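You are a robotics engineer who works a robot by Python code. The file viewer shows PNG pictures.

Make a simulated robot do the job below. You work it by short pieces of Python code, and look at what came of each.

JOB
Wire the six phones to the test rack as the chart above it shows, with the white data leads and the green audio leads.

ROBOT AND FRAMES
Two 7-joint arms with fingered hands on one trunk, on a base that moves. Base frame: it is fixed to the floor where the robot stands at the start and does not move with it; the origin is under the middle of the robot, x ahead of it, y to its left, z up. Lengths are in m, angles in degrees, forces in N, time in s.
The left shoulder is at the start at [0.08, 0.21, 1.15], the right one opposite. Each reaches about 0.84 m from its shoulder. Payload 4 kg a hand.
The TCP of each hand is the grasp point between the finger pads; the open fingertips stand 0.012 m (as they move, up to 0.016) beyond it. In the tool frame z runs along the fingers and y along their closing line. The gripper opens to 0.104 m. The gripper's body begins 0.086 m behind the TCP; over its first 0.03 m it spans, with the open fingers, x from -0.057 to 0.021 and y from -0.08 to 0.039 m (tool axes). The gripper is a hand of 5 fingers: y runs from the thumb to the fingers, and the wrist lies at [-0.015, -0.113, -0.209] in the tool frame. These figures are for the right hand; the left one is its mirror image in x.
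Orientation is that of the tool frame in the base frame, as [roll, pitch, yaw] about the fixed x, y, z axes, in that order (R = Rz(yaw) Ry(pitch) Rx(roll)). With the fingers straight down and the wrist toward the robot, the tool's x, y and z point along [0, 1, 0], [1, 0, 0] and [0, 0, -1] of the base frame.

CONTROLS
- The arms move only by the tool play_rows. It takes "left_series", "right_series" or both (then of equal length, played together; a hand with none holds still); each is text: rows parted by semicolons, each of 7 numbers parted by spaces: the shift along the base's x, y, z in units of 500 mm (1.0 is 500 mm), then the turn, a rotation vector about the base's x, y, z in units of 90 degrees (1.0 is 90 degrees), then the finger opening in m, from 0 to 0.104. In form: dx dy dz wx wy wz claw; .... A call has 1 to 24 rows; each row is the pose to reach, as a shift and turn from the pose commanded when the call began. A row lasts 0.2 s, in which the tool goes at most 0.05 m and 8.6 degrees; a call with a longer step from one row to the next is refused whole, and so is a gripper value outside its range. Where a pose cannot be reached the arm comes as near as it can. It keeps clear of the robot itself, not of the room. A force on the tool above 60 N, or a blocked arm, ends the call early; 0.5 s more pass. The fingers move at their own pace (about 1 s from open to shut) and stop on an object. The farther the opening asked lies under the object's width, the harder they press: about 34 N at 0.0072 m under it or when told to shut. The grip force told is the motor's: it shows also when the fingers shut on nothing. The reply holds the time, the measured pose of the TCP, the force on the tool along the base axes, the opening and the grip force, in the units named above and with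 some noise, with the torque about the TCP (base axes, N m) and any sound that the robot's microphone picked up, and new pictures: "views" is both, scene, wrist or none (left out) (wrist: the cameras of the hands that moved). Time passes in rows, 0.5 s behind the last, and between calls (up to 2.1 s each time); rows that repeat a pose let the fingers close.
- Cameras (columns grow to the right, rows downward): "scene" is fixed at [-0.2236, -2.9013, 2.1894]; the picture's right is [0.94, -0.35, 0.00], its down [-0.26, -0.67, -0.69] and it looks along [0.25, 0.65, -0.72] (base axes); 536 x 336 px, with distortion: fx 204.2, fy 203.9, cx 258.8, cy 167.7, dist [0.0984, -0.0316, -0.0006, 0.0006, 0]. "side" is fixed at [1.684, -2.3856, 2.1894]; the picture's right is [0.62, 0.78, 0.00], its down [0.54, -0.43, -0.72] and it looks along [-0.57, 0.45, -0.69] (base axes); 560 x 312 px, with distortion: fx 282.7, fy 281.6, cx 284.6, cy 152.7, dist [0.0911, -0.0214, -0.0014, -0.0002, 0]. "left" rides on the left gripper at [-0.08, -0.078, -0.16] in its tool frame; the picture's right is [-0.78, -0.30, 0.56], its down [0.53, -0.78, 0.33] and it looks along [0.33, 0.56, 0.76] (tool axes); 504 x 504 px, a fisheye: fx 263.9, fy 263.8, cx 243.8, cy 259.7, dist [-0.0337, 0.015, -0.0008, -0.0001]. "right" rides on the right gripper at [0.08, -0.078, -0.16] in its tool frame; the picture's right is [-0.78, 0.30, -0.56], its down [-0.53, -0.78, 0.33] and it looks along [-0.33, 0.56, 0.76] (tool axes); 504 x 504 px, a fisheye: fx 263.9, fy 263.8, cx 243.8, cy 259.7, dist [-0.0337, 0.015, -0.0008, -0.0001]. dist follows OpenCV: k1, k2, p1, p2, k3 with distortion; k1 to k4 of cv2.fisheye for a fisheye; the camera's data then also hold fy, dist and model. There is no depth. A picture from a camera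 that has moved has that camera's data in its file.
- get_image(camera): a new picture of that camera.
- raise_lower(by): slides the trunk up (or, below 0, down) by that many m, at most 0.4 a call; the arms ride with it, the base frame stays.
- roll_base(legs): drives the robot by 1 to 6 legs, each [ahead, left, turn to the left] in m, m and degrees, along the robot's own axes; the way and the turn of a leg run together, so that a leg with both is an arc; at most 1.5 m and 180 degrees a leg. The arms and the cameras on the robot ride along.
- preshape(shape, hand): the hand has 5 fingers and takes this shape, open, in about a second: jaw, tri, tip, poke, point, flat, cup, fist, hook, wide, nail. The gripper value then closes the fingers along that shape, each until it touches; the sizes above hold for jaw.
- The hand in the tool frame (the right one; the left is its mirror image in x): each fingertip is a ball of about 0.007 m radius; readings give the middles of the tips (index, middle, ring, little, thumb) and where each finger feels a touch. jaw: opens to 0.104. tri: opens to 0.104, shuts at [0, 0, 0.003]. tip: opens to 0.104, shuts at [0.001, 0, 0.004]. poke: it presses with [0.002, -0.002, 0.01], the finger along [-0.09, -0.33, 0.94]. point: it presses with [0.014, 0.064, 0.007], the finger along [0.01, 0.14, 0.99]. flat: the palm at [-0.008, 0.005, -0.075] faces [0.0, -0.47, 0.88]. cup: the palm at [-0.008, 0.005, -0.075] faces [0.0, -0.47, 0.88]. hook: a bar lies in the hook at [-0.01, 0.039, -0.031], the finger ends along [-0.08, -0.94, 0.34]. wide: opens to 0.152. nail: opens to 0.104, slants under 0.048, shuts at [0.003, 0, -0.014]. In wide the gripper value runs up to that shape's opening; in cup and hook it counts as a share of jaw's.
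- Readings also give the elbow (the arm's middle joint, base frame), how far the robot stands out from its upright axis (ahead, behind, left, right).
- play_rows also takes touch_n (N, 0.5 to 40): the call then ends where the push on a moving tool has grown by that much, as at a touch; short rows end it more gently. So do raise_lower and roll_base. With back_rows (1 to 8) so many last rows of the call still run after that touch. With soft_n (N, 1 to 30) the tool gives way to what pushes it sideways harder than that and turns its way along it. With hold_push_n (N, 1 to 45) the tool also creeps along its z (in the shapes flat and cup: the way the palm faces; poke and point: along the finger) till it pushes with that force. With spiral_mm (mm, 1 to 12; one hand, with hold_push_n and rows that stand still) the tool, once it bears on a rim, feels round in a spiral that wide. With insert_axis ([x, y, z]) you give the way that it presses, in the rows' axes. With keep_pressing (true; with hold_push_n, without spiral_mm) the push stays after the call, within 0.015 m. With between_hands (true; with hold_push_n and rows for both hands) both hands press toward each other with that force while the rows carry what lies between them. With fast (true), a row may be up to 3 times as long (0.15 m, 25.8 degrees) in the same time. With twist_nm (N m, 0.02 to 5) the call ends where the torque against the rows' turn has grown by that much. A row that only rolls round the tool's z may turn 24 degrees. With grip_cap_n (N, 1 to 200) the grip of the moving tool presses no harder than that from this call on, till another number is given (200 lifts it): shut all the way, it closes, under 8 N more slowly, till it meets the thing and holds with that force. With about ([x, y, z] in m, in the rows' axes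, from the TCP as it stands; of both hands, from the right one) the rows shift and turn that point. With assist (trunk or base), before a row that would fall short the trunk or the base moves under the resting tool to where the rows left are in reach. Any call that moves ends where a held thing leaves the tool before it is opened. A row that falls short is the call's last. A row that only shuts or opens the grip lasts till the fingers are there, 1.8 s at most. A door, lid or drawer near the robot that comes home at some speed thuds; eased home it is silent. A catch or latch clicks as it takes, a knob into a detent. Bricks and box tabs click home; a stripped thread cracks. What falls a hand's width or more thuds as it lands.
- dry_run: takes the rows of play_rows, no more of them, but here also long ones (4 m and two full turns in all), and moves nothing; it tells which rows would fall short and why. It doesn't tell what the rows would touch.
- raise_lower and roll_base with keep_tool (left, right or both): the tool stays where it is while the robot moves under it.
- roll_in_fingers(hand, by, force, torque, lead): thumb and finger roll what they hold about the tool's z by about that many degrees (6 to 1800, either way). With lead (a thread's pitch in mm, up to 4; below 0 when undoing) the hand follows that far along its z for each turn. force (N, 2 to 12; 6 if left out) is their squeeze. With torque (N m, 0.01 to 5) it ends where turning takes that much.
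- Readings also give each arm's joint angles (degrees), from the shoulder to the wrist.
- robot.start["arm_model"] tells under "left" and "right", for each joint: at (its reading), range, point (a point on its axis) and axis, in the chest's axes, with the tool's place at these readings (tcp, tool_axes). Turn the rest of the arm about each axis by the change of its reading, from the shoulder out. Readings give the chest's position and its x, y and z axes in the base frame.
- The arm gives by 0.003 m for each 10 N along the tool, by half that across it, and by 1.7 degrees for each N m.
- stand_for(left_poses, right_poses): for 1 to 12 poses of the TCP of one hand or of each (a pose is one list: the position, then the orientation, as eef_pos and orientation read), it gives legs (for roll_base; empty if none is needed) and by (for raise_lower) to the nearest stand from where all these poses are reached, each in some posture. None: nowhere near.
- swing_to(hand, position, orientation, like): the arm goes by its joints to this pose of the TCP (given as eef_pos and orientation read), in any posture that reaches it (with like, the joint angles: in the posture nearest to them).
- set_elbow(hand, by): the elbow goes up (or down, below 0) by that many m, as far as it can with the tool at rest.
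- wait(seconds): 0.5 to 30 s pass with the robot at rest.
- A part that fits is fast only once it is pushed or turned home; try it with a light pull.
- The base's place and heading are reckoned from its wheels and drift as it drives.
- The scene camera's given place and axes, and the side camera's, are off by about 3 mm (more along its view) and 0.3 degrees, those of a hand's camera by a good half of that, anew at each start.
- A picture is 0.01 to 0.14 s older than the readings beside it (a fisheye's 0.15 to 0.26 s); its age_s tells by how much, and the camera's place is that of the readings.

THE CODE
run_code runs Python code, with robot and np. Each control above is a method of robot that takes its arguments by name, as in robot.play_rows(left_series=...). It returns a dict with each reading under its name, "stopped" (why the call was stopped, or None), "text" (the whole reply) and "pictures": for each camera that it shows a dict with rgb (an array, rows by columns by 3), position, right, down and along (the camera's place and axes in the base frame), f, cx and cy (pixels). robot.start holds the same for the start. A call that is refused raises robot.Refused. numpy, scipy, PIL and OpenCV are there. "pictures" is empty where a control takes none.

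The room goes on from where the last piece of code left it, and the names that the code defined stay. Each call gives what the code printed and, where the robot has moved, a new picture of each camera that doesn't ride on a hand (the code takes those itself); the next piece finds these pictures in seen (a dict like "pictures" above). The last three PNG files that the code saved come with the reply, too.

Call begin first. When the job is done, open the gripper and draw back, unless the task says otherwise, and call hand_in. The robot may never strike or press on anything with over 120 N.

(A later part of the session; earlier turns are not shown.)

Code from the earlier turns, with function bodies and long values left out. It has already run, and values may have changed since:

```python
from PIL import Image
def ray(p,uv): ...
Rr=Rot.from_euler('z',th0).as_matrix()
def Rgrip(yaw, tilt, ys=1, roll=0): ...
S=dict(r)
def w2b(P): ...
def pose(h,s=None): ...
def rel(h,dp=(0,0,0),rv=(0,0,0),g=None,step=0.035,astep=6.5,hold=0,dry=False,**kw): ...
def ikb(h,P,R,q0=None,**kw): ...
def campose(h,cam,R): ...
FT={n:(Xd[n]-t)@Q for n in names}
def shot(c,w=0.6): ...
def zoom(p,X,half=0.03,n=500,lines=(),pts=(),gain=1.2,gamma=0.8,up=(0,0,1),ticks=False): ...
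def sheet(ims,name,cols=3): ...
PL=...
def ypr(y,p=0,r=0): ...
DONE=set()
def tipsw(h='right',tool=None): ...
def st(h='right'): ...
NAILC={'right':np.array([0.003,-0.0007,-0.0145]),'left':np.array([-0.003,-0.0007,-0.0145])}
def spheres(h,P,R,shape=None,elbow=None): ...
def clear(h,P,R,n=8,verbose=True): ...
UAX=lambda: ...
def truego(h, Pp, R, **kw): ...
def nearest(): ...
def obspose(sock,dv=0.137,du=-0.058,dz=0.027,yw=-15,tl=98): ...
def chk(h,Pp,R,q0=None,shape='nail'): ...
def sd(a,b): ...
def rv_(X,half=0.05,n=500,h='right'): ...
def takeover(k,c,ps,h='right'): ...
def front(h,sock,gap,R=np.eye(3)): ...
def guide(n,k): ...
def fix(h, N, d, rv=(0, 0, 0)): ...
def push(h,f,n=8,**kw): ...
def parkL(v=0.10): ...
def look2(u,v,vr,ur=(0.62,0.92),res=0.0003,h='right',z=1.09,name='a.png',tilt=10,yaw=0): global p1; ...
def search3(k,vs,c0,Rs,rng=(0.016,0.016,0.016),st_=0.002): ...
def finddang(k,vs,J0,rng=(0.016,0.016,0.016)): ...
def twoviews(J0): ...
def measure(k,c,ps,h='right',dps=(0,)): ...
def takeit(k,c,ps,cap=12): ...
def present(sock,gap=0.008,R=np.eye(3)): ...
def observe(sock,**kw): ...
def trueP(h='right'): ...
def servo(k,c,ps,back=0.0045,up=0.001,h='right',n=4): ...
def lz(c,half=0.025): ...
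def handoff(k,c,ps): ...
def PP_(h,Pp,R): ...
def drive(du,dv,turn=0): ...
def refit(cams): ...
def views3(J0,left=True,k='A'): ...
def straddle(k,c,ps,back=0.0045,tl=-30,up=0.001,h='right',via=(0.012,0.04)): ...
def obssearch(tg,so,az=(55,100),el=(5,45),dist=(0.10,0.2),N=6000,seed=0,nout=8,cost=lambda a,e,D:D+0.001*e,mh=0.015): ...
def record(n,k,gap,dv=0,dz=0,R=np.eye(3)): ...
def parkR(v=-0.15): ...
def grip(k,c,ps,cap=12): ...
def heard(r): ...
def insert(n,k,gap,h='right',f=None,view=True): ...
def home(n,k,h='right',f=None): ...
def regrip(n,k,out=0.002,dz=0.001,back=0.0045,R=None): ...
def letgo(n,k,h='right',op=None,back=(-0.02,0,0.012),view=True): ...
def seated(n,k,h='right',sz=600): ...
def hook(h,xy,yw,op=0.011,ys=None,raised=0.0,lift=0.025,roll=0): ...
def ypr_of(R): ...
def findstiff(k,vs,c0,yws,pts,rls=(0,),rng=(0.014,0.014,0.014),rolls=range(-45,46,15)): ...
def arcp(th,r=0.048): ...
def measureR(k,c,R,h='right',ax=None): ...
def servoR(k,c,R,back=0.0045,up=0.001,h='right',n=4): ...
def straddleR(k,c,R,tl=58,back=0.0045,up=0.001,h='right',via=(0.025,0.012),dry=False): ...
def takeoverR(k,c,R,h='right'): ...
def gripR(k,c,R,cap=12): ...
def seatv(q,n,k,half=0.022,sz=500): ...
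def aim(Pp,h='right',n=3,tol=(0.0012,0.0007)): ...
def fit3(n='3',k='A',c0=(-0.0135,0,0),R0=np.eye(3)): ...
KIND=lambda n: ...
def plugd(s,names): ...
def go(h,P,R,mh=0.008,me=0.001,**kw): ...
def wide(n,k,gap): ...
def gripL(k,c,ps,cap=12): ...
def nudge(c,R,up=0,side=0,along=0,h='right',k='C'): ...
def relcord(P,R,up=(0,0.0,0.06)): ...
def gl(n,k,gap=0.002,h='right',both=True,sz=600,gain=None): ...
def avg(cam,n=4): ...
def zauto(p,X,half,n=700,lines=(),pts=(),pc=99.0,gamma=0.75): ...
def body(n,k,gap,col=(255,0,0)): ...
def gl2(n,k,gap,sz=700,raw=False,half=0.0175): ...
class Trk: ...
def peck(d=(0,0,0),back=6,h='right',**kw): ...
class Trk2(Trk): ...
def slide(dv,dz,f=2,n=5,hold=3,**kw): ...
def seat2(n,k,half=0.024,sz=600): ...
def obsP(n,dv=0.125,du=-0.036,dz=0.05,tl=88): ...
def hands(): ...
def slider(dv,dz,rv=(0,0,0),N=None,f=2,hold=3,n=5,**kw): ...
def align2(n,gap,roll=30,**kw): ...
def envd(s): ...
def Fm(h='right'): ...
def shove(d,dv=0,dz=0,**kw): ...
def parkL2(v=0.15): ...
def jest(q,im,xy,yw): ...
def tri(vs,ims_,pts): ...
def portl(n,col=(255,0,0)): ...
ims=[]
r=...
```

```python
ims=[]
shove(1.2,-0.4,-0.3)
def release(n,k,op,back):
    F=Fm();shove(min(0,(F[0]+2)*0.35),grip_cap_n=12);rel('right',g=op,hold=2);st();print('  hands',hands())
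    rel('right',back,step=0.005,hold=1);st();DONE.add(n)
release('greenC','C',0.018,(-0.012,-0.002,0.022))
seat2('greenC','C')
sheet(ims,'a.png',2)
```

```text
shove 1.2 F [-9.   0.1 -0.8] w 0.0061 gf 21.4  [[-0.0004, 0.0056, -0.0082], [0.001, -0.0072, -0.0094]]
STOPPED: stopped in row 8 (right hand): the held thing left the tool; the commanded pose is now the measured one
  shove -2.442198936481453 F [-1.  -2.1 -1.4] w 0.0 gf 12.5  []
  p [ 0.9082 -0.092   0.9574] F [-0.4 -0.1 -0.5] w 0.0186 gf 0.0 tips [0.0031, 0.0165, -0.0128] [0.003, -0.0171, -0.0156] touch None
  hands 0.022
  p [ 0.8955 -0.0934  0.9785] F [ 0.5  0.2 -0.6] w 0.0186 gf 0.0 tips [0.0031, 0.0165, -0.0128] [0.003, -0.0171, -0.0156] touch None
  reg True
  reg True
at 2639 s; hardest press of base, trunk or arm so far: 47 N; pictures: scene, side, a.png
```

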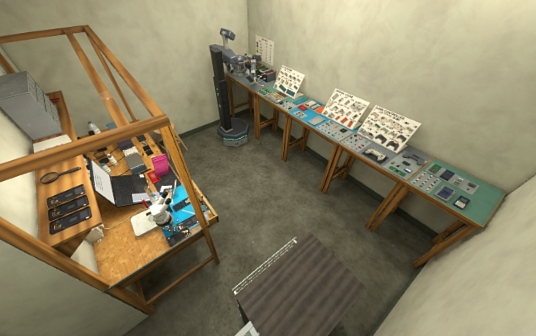

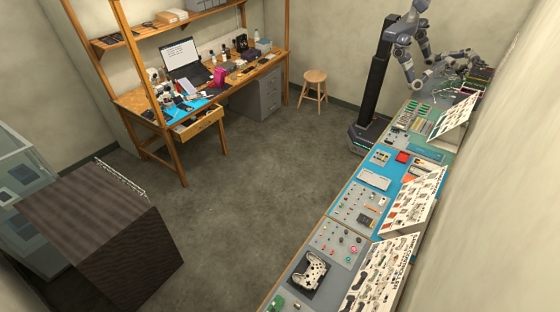

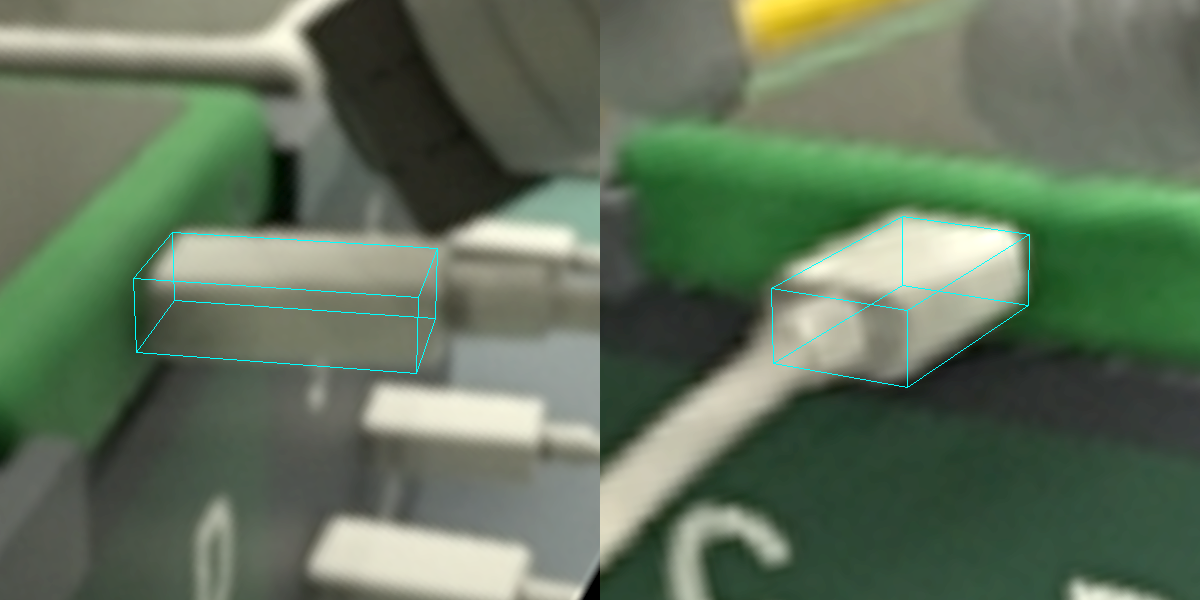

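```python
ims=[]
def sleeve(n,k,roll=0,tl=45,out=0.001,dv=0,dz=0,op=0.013,look=True):
    Rc=Rgrip(0,tl,1,roll);upc=ypr(0,0,roll)[:,2];Pc=FT[n]+[-PL[k]['L']-0.0075-out,dv,dz]+upc*0.001
    truego('right',Pc+upc*0.02,Rc,step=0.008,hold=1,g=op,me=-0.002);p=aim(Pc+upc*0.02,n=1);e=Pc-(p['tool'][0]+p['tool'][1]@NAILC['right'])
    P,R=pose('right');go('right',P+e,R,step=0.004,hold=1,me=-0.004 if n not in DONE else -0.02);st();aim(Pc);st();print('  hands',hands())
    if look: gl2(n,k,out-PL[k]['l'],half=0.022,sz=600)
def seatpush(n,k,fmax=7.5,nmax=6,cap=10,d=1.3):
    rel('right',g=0,hold=4,grip_cap_n=6);st()
    rel('right',hold=2,grip_cap_n=cap);st()
    for i in range(nmax):
        r=shove(d)
        if Fm()[0]<-fmax or np.abs(Fm()[1:]).max()>3 or r['stopped']: break
    gl2(n,k,-PL[k]['l'],half=0.022,sz=600)
sleeve('greenC','C',out=0.0012,dz=0.0005)
sheet(ims,'a.png',2)
```

```text
clear right {'rack': 0.018, 'plugs': 0.009, 'hand': 0.017}
  err [-1.8 -0.2 -1.6] True
  clear right {'rack': 0.019, 'plugs': -0.002, 'hand': 0.018}
  p [ 0.8874 -0.0926  0.9552] F [0.4 0.1 0.8] w 0.0122 gf 0.1 tips [0.0024, 0.0141, -0.0126] [0.002, -0.0138, -0.0148] touch None
  err [ 1.9  2.5 -0.2] True
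  err [-0.8  0.1  0.9] True
  err [-0.5 -0.3  0.8] True
  p [ 0.8899 -0.0893  0.9545] F [ 0.3 -0.1  0.1] w 0.0122 gf 0.0 tips [0.0024, 0.0141, -0.0126] [0.002, -0.0138, -0.0148] touch None
  hands 0.03
  reg True True
  p [ 0.8898 -0.0894  0.9545] F [ 0.2 -0.5 -0.4] w 0.0122 gf 0.0 tips [0.0024, 0.0141, -0.0126] [0.002, -0.0138, -0.0148] touch None
at 2645 s; hardest press of base, trunk or arm so far: 47 N; pictures: scene, side, a.png
```

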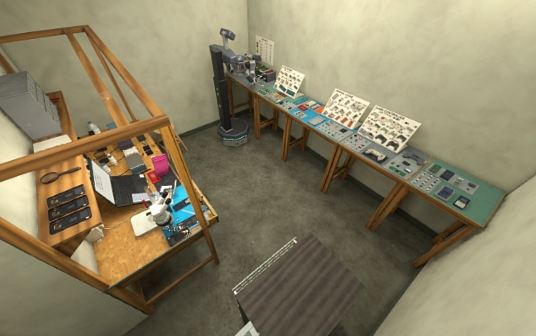

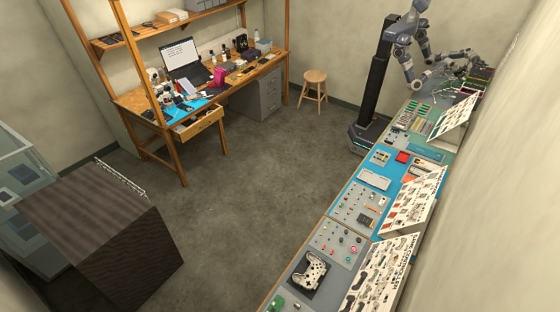

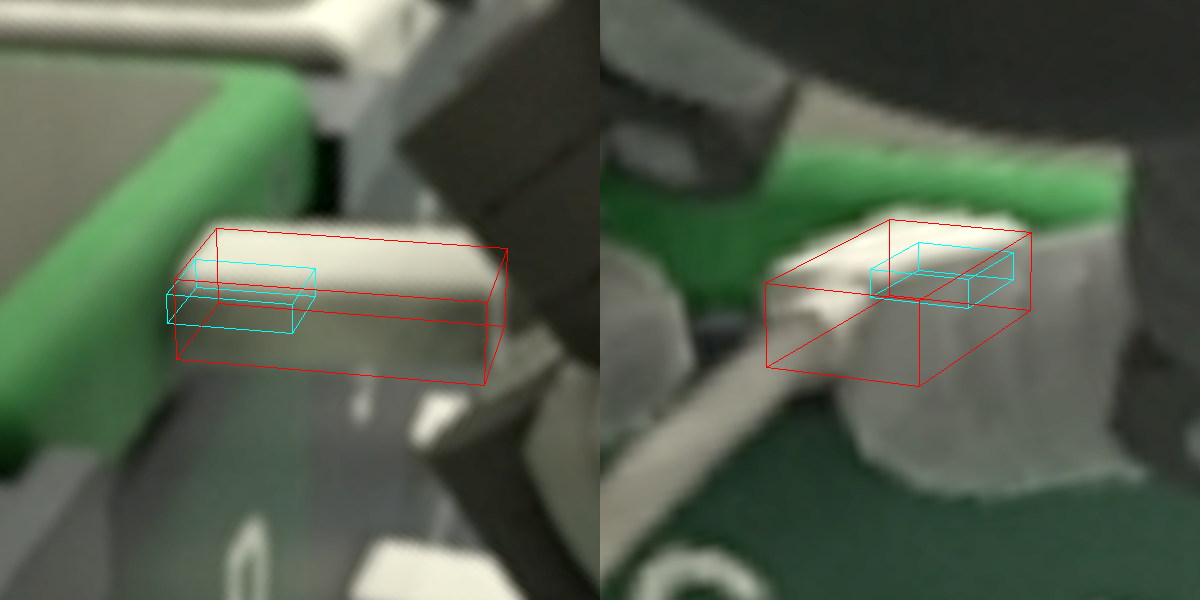

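```python
ims=[]
aim(FT['greenC']+[-0.031,0,0.0022],n=4)
seatpush('greenC','C')
sheet(ims,'a.png',2)
```

```text
err [-0.7 -0.3  1.4] True
  err [ 0.4 -1.7  0.4] True
  err [-1.2  0.5  0.5] True
  err [ 1.7 -0.1 -1.4] True
  p [ 0.8882 -0.0902  0.9571] F [0.  0.2 0. ] w 0.0001 gf 4.1 tips [0.005, 0.0054, -0.0126] [0.0029, -0.0083, -0.0131] touch None
  p [ 0.8884 -0.0901  0.9569] F [ 0.4  0.3 -0.1] w 0.0001 gf 4.6 tips [0.0039, 0.0043, -0.0135] [0.0027, -0.0091, -0.015] touch [[-0.0004, 0.0041, -0.0069], None, None, None, None]
  shove 1.3 F [-0.6  0.4  0.2] w 0.0001 gf 4.6  [[-0.0005, 0.0047, -0.0079]]
  shove 1.3 F [-2.3  1.  -0. ] w 0.0001 gf 10.0  [[-0.0008, 0.0032, -0.0079]]
  > heard: pop
  shove 1.3 F [-0.2 -0.3  0.3] w 0.0001 gf 9.6  []
  shove 1.3 F [-0.1 -0.4  0. ] w 0.0001 gf 10.1  []
  shove 1.3 F [-0.4 -0.3  0.3] w 0.0001 gf 10.1  []
  shove 1.3 F [-0.1  0.2  0.3] w 0.0001 gf 9.2  []
  reg True True
  p [ 0.8964 -0.0919  0.9573] F [0.  0.1 0.3] w 0.0001 gf 10.3 tips [0.0041, 0.0031, -0.0147] [0.0023, -0.006, -0.0159] touch None
at 2662 s; hardest press of base, trunk or arm so far: 47 N; pictures: scene, side, a.png
```

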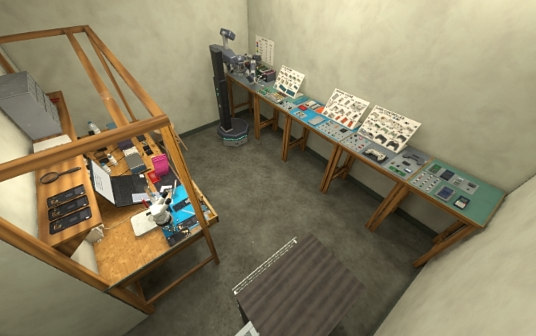

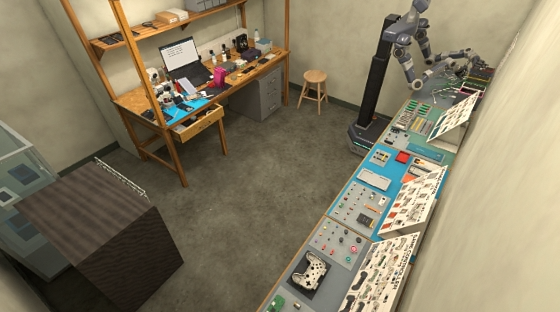

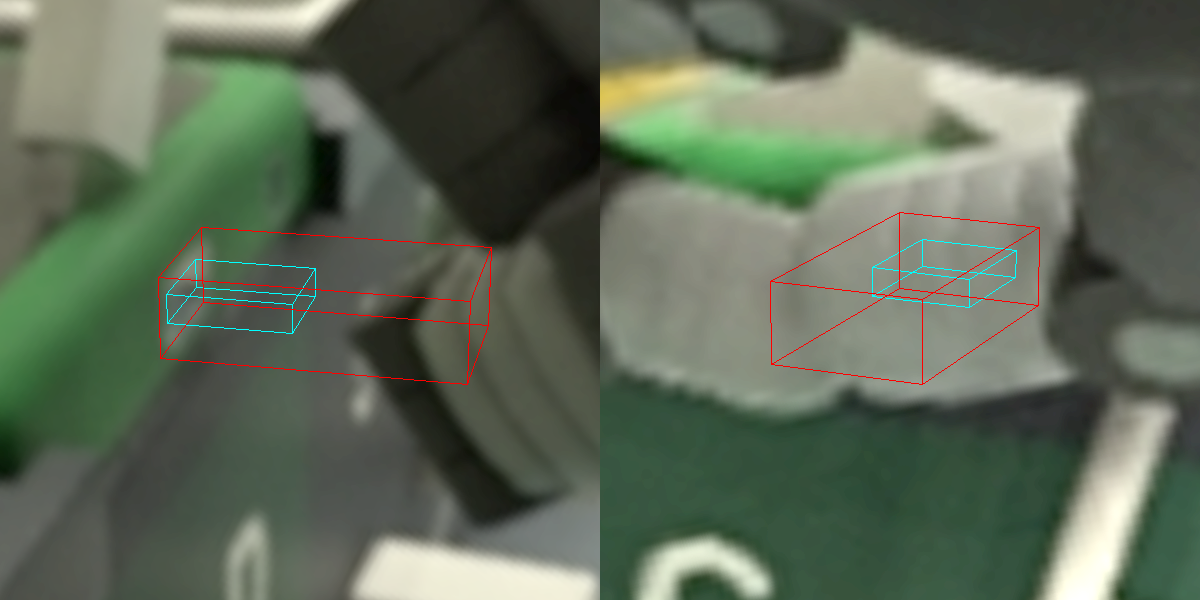

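```python
ims=[]
DONE.discard('greenC')
q=avg('left',2);p=avg('right',2)
ims.append(zauto(q,FT['greenC']+[0.0,0,0.01],0.06,700));ims.append(zauto(p,FT['greenC']+[-0.03,0,-0.01],0.09,700))
ims.append(Image.fromarray(q['rgb']).resize((700,700)));ims.append(Image.fromarray(p['rgb']).resize((700,700)))
sheet(ims,'a.png',2)
```

```text
at 2663 s; hardest press of base, trunk or arm so far: 47 N; pictures: scene, side, a.png
```

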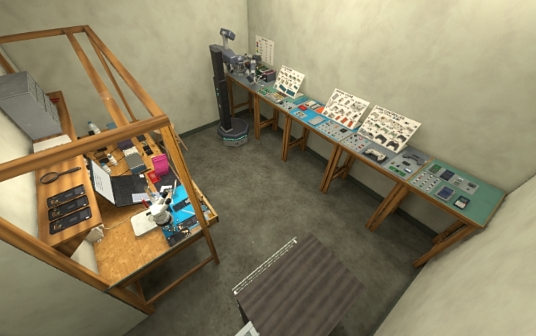

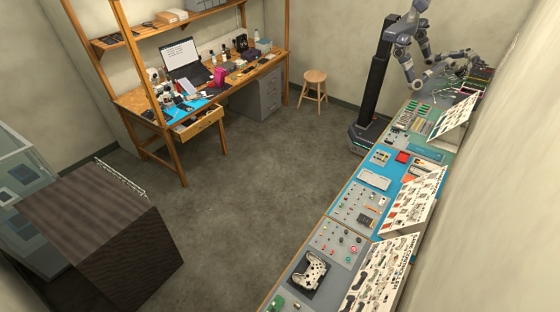

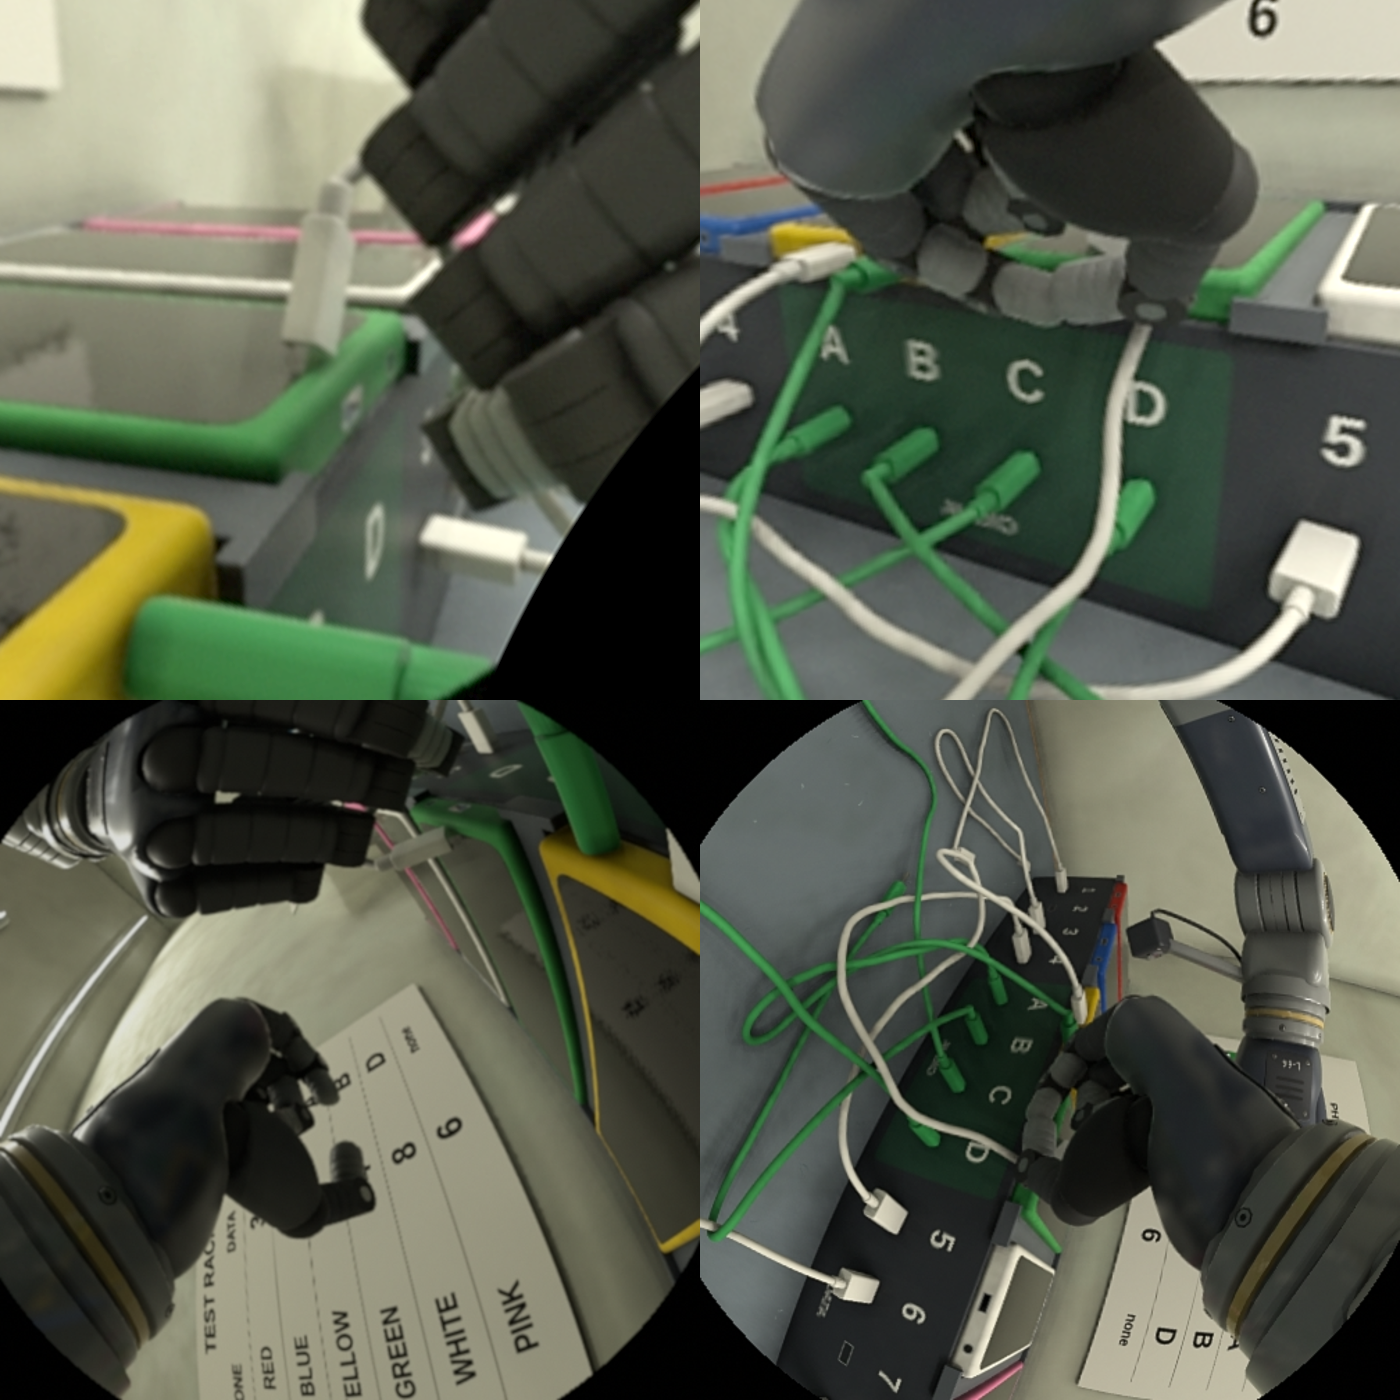

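```python
ims=[]
for d in (0.008,0.012,0.02):
    rel('right',[-d,0,d*0.15],step=0.002,hold=2);st()
    q=shot('left',0.3);p=shot('right',0.3);ims.append(zoom(q,FT['greenC']+[0.0,-0.01,0.01],0.05,500));ims.append(zoom(p,FT['greenC']+[-0.02,-0.01,0.0],0.07,500))
sheet([ims[i] for i in (0,2,4,1,3,5)],'a.png',3)
```

```text
p [ 0.8881 -0.0917  0.9595] F [-0.3 -0.7  0.4] w 0.0001 gf 9.9 tips [0.0041, 0.0031, -0.0147] [0.0023, -0.006, -0.0159] touch None
Traceback (most recent call last):
  File "code382", line 5, in <module>
    q=shot('left',0.3);p=shot('right',0.3);ims.append(zoom(q,FT['greenC']+[0.0,-0.01,0.01],0.05,500));ims.append(zoom(p,FT['greenC']+[-0.02,-0.01,0.0],0.07,500))
  File "code20", line 22, in shot
    r=upd(robot.wait(seconds=w));p=adj(pic(c),CAL[c]);p['tool']=pose(c);p['q']=S[c+'_joint angles'];return p
          ~~~~~~~~~~^^^^^^^^^^^
Refused: 0.3 is not a number from 0.5 to 30
at 2664 s; hardest press of base, trunk or arm so far: 47 N; pictures: scene, side
```

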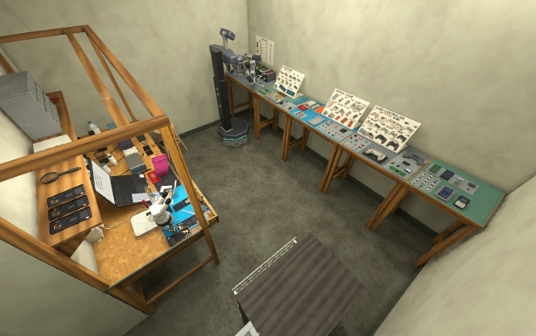

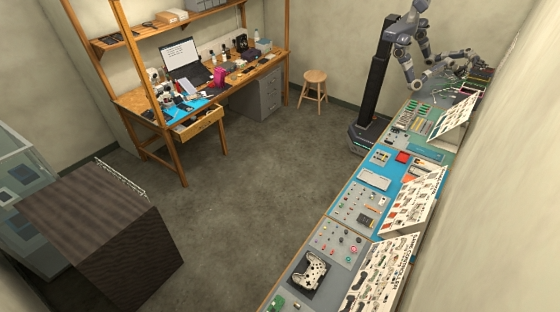

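```python
ims=[]
def both(X=None,hl=0.05,hr=0.07,n=600):
    q=shot('left',0.5);p=shot('right',0.5);ims.append(zoom(q,X,hl,n));ims.append(zoom(p,X,hr,n));return q,p
q,p=both(FT['greenC']+[-0.005,-0.01,0.01])
sheet(ims,'a.png',2)
```

```text
at 2665 s; hardest press of base, trunk or arm so far: 47 N; pictures: scene, side, a.png
```

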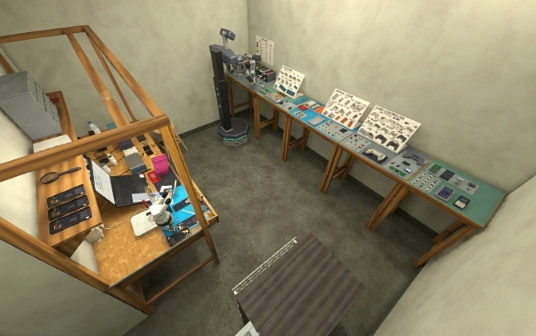

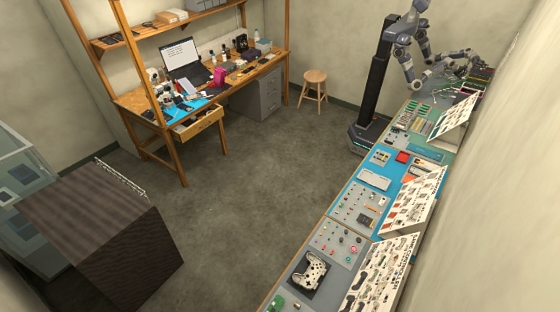

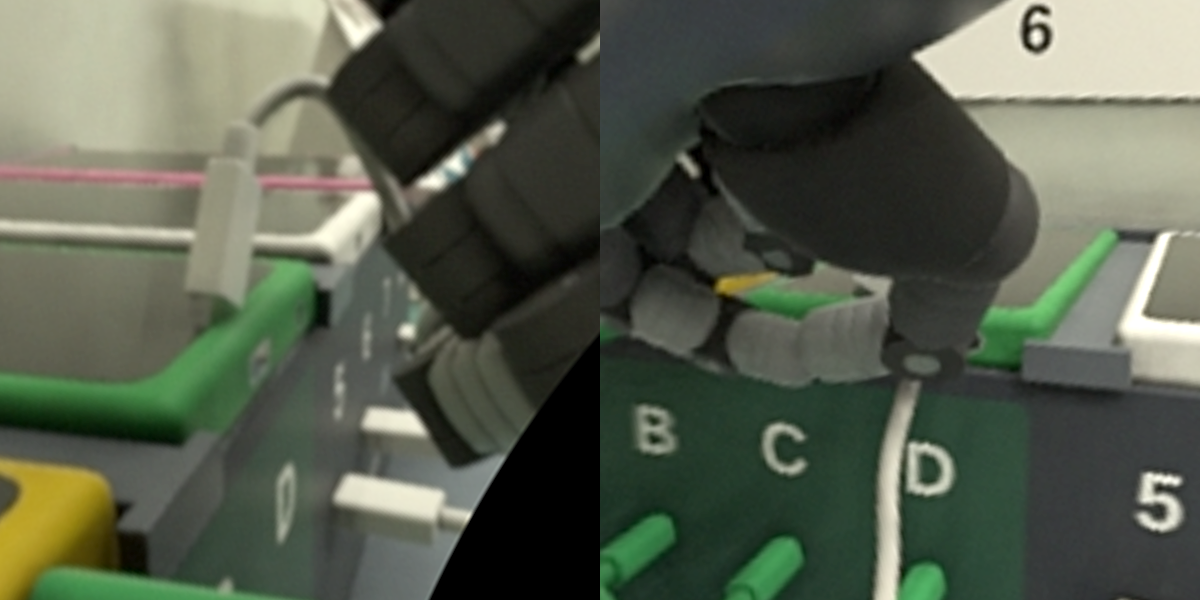

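```python
ims=[]
rel('right',[-0.014,-0.003,0.0],step=0.0015,hold=2);st()
q,p=both(FT['greenC']+[-0.012,-0.01,0.005])
sheet(ims,'a.png',2)
```

```text
p [ 0.8736 -0.0933  0.9582] F [ 0.  -0.2  0.2] w 0.0001 gf 10.0 tips [0.0041, 0.0031, -0.0147] [0.0023, -0.006, -0.0159] touch None
at 2669 s; hardest press of base, trunk or arm so far: 47 N; pictures: scene, side, a.png
```

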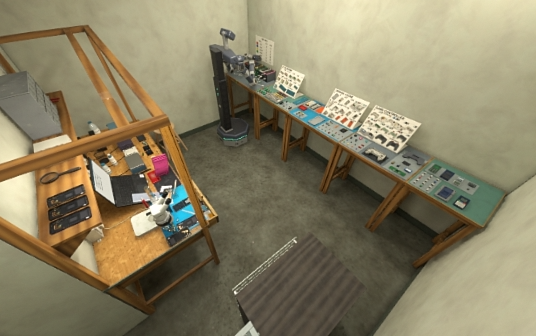

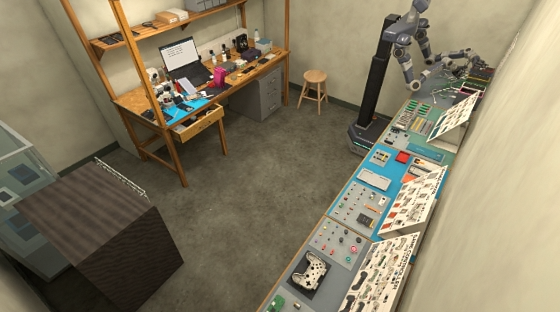

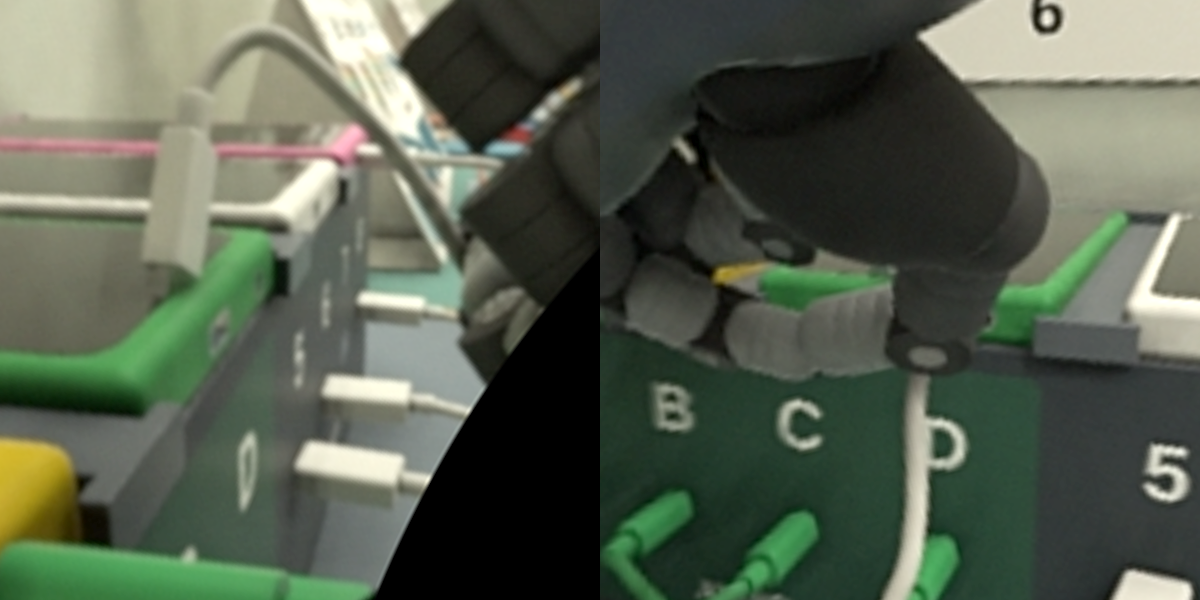

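```python
ims=[]
qa=avg('left',2);Xc=FT['greenC']+[-0.012,-0.01,0.02]
ims.append(zoom(qa,Xc,0.05,700))
P,R=pose('left');R2=ypr(0,14,0)@R;cam=np.array(qa['position'])+[0.0,0.0,0.085];print(cam,clear('left',campose('left',cam,R2),R2))
go('left',campose('left',cam,R2),R2,hold=1)
qb=avg('left',2);ims.append(zoom(qb,Xc,0.05,700));print(qa['ok'],qb['ok'])
sheet(ims,'a.png',2)
```

```text
[0.8706 0.0364 1.0954] {'rack': np.float64(0.04593085790912859), 'table': np.float64(0.07588208319203463), 'wall': np.float64(0.03703832699647903), 'board': np.float64(0.387744462482858), 'board2': np.float64(0.37720443280234583), 'bits': np.float64(0.4091340198984663), 'plugs': np.float64(0.044829781261715065), 'hand': np.float64(0.04687337506591597)}
True True
at 2671 s; hardest press of base, trunk or arm so far: 47 N; pictures: scene, side, a.png
```

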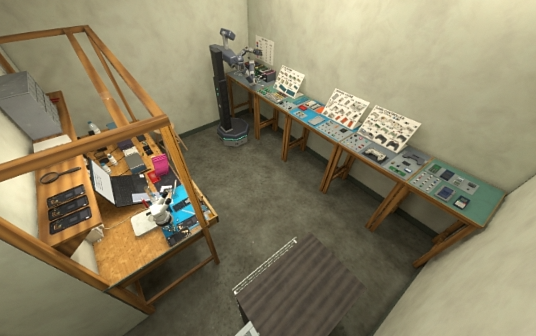

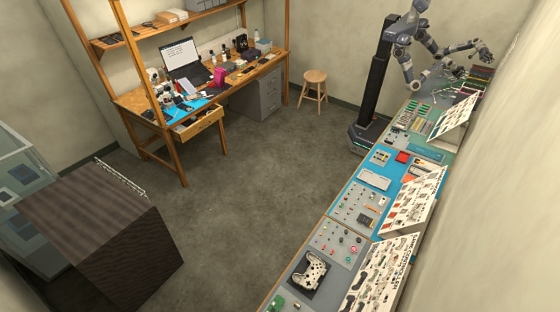

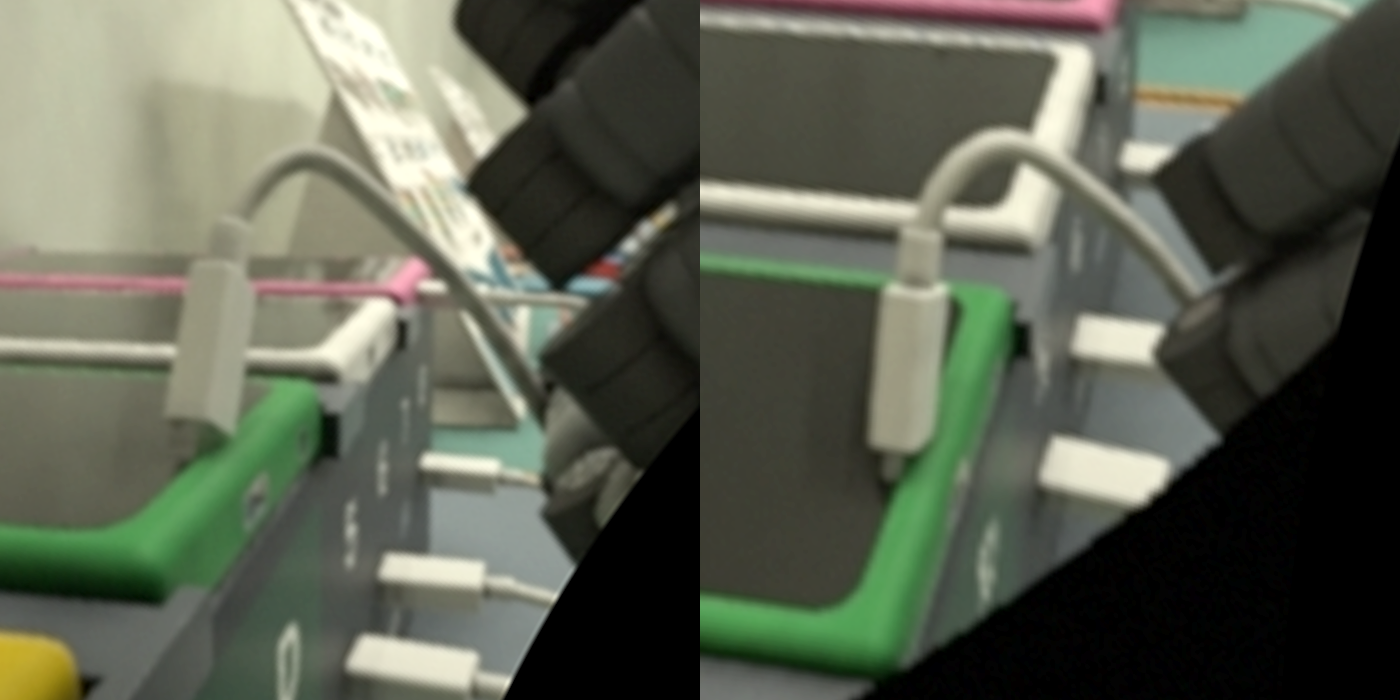

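```python
from scipy.interpolate import CubicSpline
def curve3(va,ia,pa,vb,ib,pb):
    pb=np.array(pb,float);t=np.r_[0,np.cumsum(np.linalg.norm(np.diff(pb,axis=0),axis=1))];B=CubicSpline(t,pb)(np.linspace(-5,t[-1]+30,300));out=[]
    oa,ob=np.array(va['position']),np.array(vb['position']);DB=np.array([ray(vb,np.array(ib.inv(*x),float)) for x in B])
    for x in pa:
        d=ray(va,np.array(ia.inv(*x),float));n=np.cross(ob-oa,d);n/=np.linalg.norm(n);i=np.abs(DB@n).argmin();out.append(tri([va,vb],[ia,ib],[x,B[i]]))
    return np.array(out)
CV=curve3(qa,ims[0],[(233,222),(270,175),(310,155),(370,190),(430,255),(480,320),(530,390)],qb,ims[1],[(222,232),(250,175),(300,141),(365,178),(430,235),(490,295)])
print(CV.round(4),np.cumsum(np.linalg.norm(np.diff(CV,axis=0),axis=1)).round(3))
print(tri([qa,qb],ims[:2],[(195,455),(192,480)]),tri([qa,qb],ims[:2],[(233,222),(222,232)]))
P,R=pose('right');print(P+R@[0.002,-0.036,-0.017],P+R@NAILC['right'])
```

```text
[[ 0.914  -0.105   0.9998]
 [ 0.9097 -0.1102  1.0065]
 [ 0.9038 -0.1115  1.0094]
 [ 0.8946 -0.1103  1.0044]
 [ 0.8858 -0.1128  0.9947]
 [ 0.8784 -0.1163  0.9845]
 [ 0.872  -0.126   0.9715]] [0.009 0.016 0.027 0.04  0.053 0.071]
[ 0.9141 -0.0828  0.9711] [ 0.9133 -0.1015  1.0001]
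[ 0.8602 -0.1293  0.9687] [ 0.8614 -0.094   0.9663]
at 2671 s; hardest press of base, trunk or arm so far: 47 N; pictures: none, as the robot has not moved
```

```python
ims=[]
P,R=pose('right');T_=P+R@[0.002,-0.03,-0.016];Q=ypr(0,-28,0);P2=T_+Q@(P-T_);R2=Q@R
print(clear('right',P2,R2));q2,e,m,pts=ikb('right',P2,R2,np.array(S['right_joint angles'],float));so=spheres('right',P2,R2,elbow=pts[3]);print(q2.round(),e,m,pts[3])
Pk=np.array([0.8925,-0.111,1.002])
for yw in (0,10):
  for tl in (5,20,30):
    for rl in (0,-15):
        print(yw,tl,rl,end=' ');s,q=chk('left',Pk,Rgrip(yw,tl,-1,rl));print('    hands',round(sd(s,so),3))
```

```text
{'rack': np.float64(0.0341525266468058), 'table': np.float64(0.049661947065370894), 'wall': np.float64(0.18443442031666313), 'board': np.float64(0.24429521701598764), 'board2': np.float64(0.2854187291970287), 'bits': np.float64(0.02967500106503753), 'plugs': np.float64(0.029268971601082588), 'hand': np.float64(0.08793086232913033)}
[  4.  23. -53.  95.  -4. -34. -56.] 3.769912711837827e-16 52.119296526417884 [ 0.5124 -0.4289  0.9283]
0 5 0 left e 0.0 m 34.0 [ 30.  73. -65.  67.  92. -81. -58.] elb [0.66 0.17 1.11] {'rack': 0.025}
    hands 0.025
0 5 -15 left e 0.0 m 34.8 [ 32.  64. -56.  66.  97. -80. -67.] elb [0.63 0.17 1.07] {'rack': 0.019}
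    hands 0.023
0 20 0 left e 0.0 m 41.8 [ 35.  66. -64.  82.  80. -73. -59.] elb [0.63 0.18 1.08] {'rack': 0.025}
    hands 0.014
0 20 -15 left e 0.0 m 43.7 [ 38.  56. -56.  81.  86. -71. -68.] elb [0.6  0.18 1.03] {'rack': 0.02}
    hands 0.011
0 30 0 left e 0.0 m 45.9 [ 38.  60. -63.  90.  71. -69. -61.] elb [0.61 0.18 1.05] {'rack': 0.025}
    hands 0.006
0 30 -15 left e 0.0 m 48.8 [ 41.  49. -55.  89.  78. -66. -71.] elb [0.58 0.17 1.  ] {'rack': 0.02}
    hands 0.003
10 5 0 left e 0.0 m 37.4 [ 32.  71. -64.  73.  86. -78. -46.] elb [0.65 0.17 1.1 ] {'rack': 0.024}
    hands 0.019
10 5 -15 left e 0.0 m 40.3 [ 35.  60. -56.  75.  89. -75. -55.] elb [0.62 0.17 1.05] {'rack': 0.023}
    hands 0.014
10 20 0 left e 0.0 m 43.2 [ 36.  64. -64.  87.  71. -72. -46.] elb [0.63 0.18 1.07] {'rack': 0.024}
    hands 0.008
10 20 -15 left e 0.0 m 47.6 [ 39.  52. -56.  88.  75. -67. -56.] elb [0.59 0.17 1.02] {'rack': 0.023}
    hands 0.002
10 30 0 left e 0.0 m 45.8 [ 37.  58. -63.  94.  59. -69. -48.] elb [0.61 0.18 1.04] {'rack': 0.024}
    hands 0.0
10 30 -15 left e 0.0 m 51.6 [ 41.  45. -55.  95.  64. -63. -58.] elb [0.56 0.16 0.99] {'rack': 0.023}
    hands -0.006
at 2671 s; hardest press of base, trunk or arm so far: 47 N; pictures: none, as the robot has not moved
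```

```python
ims=[]
rel('right',(0.001,0,0),np.radians([0,-28,0]),astep=1.6,hold=2,about=(Rr@(T_-P)).tolist());st()
qb=avg('left',2);ims.append(zoom(qb,Xc,0.05,700,pts=CV))
p=shot('right',0.5);ims.append(zoom(p,Xc,0.06,700,pts=CV))
sheet(ims,'a.png',2)
```

```text
p [ 0.8786 -0.0931  0.9662] F [-0.4  0.   0.1] w 0.0001 gf 9.7 tips [0.0041, 0.0031, -0.0147] [0.0023, -0.006, -0.0159] touch None
at 2676 s; hardest press of base, trunk or arm so far: 47 N; pictures: scene, side, a.png
```

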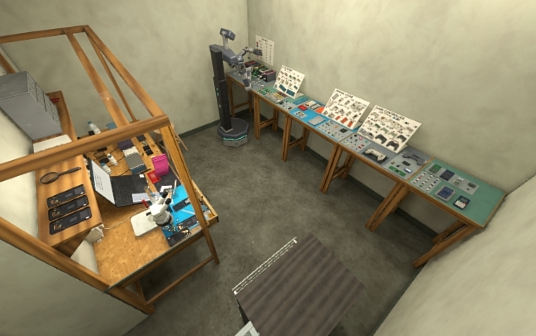

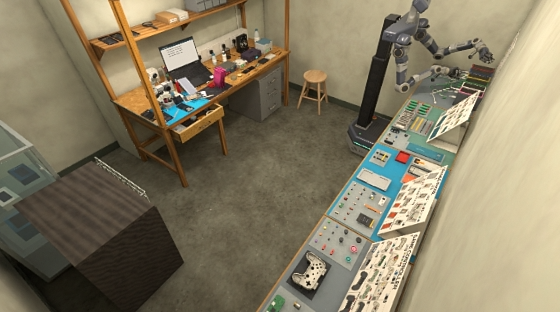

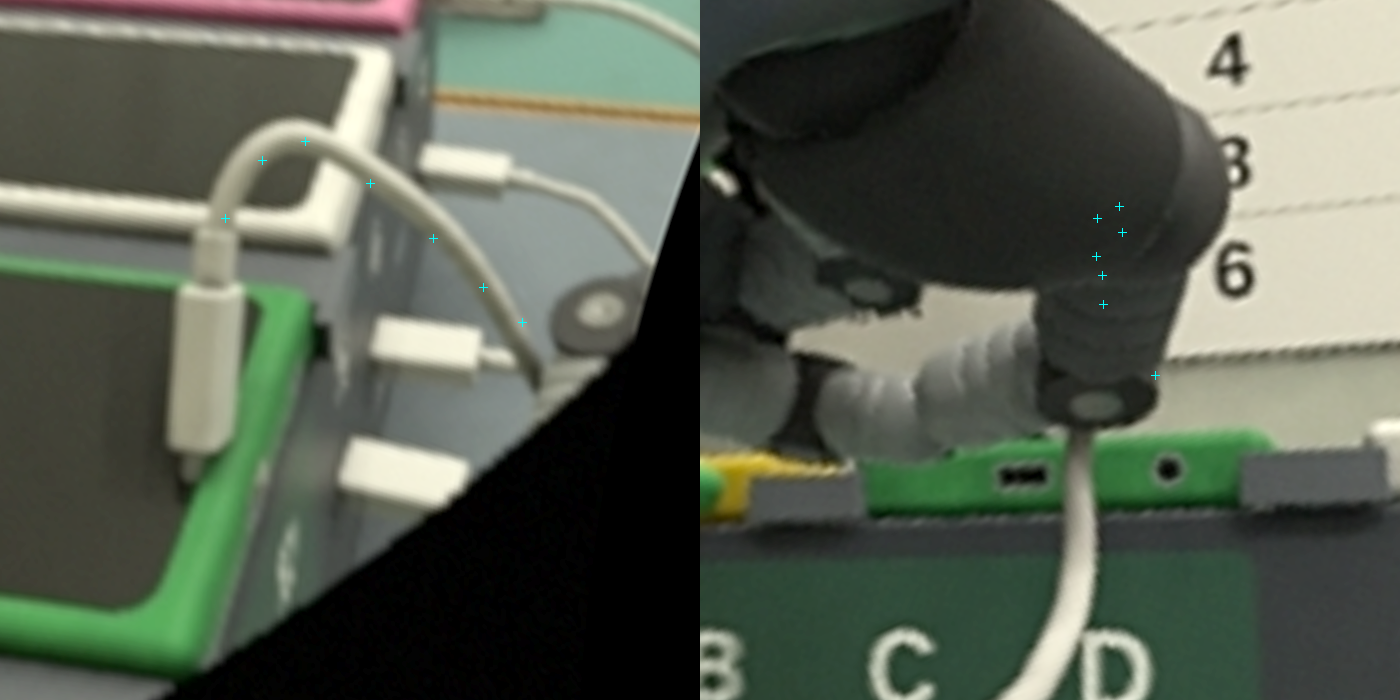

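```python
ims=[]
Pk=np.array([0.892,-0.112,1.003]);Rk=Rgrip(5,8,-1)
truego('left',[0.92,-0.02,1.10],Rgrip(0,45,-1),g=0.02)
truego('left',Pk+[0.0,0.0,0.045],Rk,step=0.015,hold=1);print(hands(),w2b(S['left_elbow']))
qc=avg('left',2);print(qc['ok']);ims.append(zoom(qc,Pk,0.05,700,pts=list(CV)+list(tipsw('left',qc['tool']))))
p=shot('right',0.5);ims.append(zoom(p,Xc,0.08,700,pts=CV))
sheet(ims,'a.png',2)
```

```text
goto err [-0.0029 -0.003  -0.0014]
0.037 [0.6635 0.1435 1.0888]
False
at 2684 s; hardest press of base, trunk or arm so far: 47 N; pictures: scene, side, a.png
```

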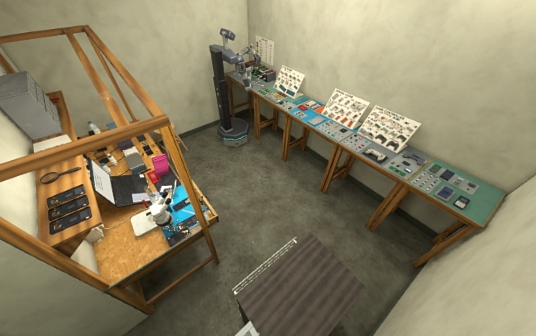

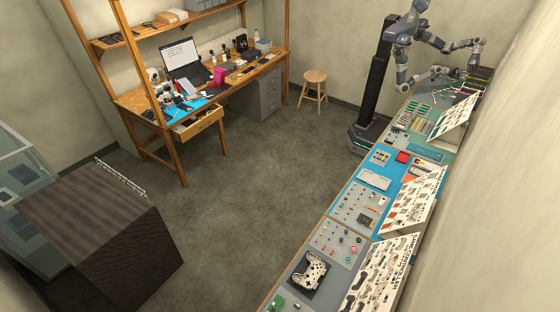

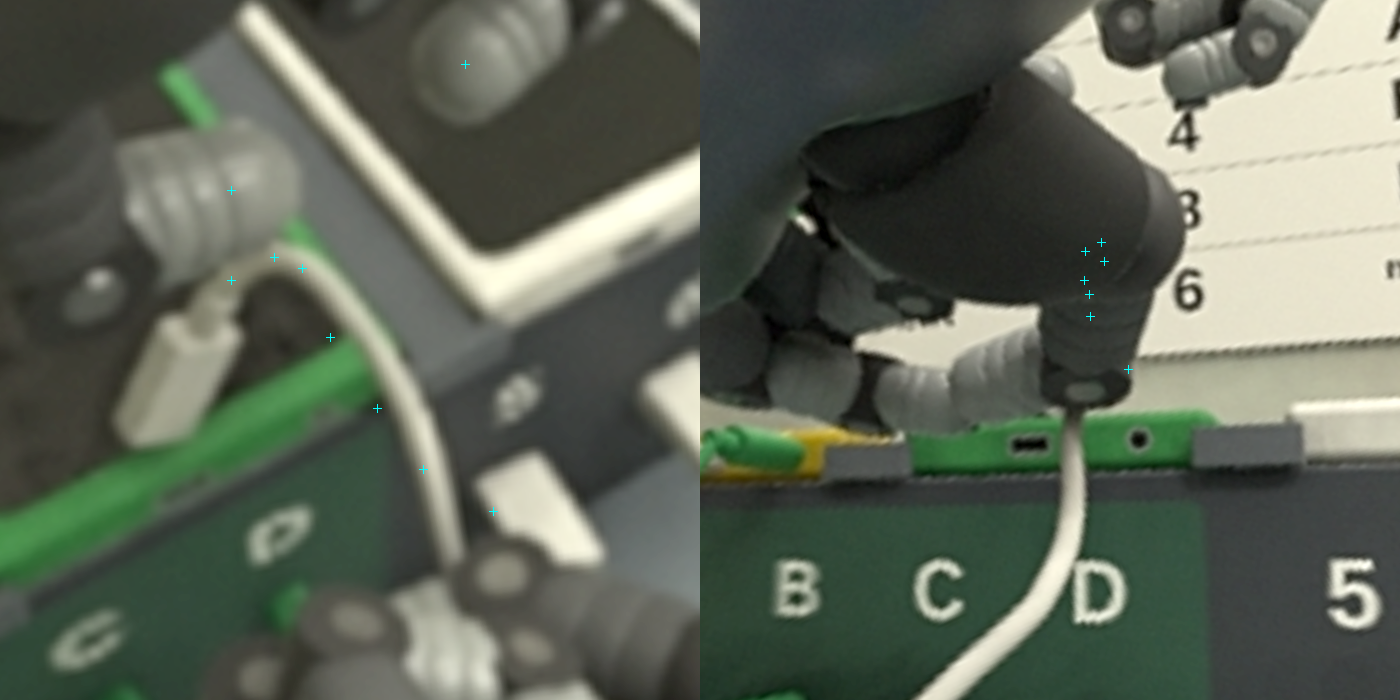

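```python
ib=zoom(qb,Xc,0.05,700);ic=ims[0]
CV=curve3(qc,ic,[(245,262),(280,256),(330,288),(375,350),(415,420),(440,495)],qb,ib,[(215,228),(245,160),(295,130),(365,167),(430,225),(490,300),(535,375)]);print(CV.round(4))
ims=[]
i=np.argsort(CV[:,0]);Pk=np.array([0.891,np.interp(0.891,CV[i,0],CV[i,1]),np.interp(0.891,CV[i,0],CV[i,2])]);print(Pk,tipsw('left',qc['tool']).mean(0))
e=Pk+[0,0,0.003]-tipsw('left',qc['tool']).mean(0);print(e)
P,R=pose('left');go('left',P+e*[1,1,0.6],R,step=0.008,hold=1)
qd=avg('left',2);ims.append(zoom(qd,Pk,0.035,700,pts=list(CV)+list(tipsw('left',qd['tool']))));print(tipsw('left',qd['tool']).mean(0),qd['ok'],hands())
sheet(ims,'a.png',2)
```

```text
[[ 0.9158 -0.1084  1.0001]
 [ 0.9188 -0.116   0.9928]
 [ 0.8997 -0.1136  1.0079]
 [ 0.892  -0.1163  0.9996]
 [ 0.8837 -0.1182  0.9898]
 [ 0.8758 -0.1179  0.9789]]
[ 0.891  -0.1165  0.9984] [ 0.8942 -0.1138  1.0469]
[-0.0032 -0.0027 -0.0454]
[ 0.892  -0.1154  1.0202] True 0.026
at 2686 s; hardest press of base, trunk or arm so far: 47 N; pictures: scene, side, a.png
```

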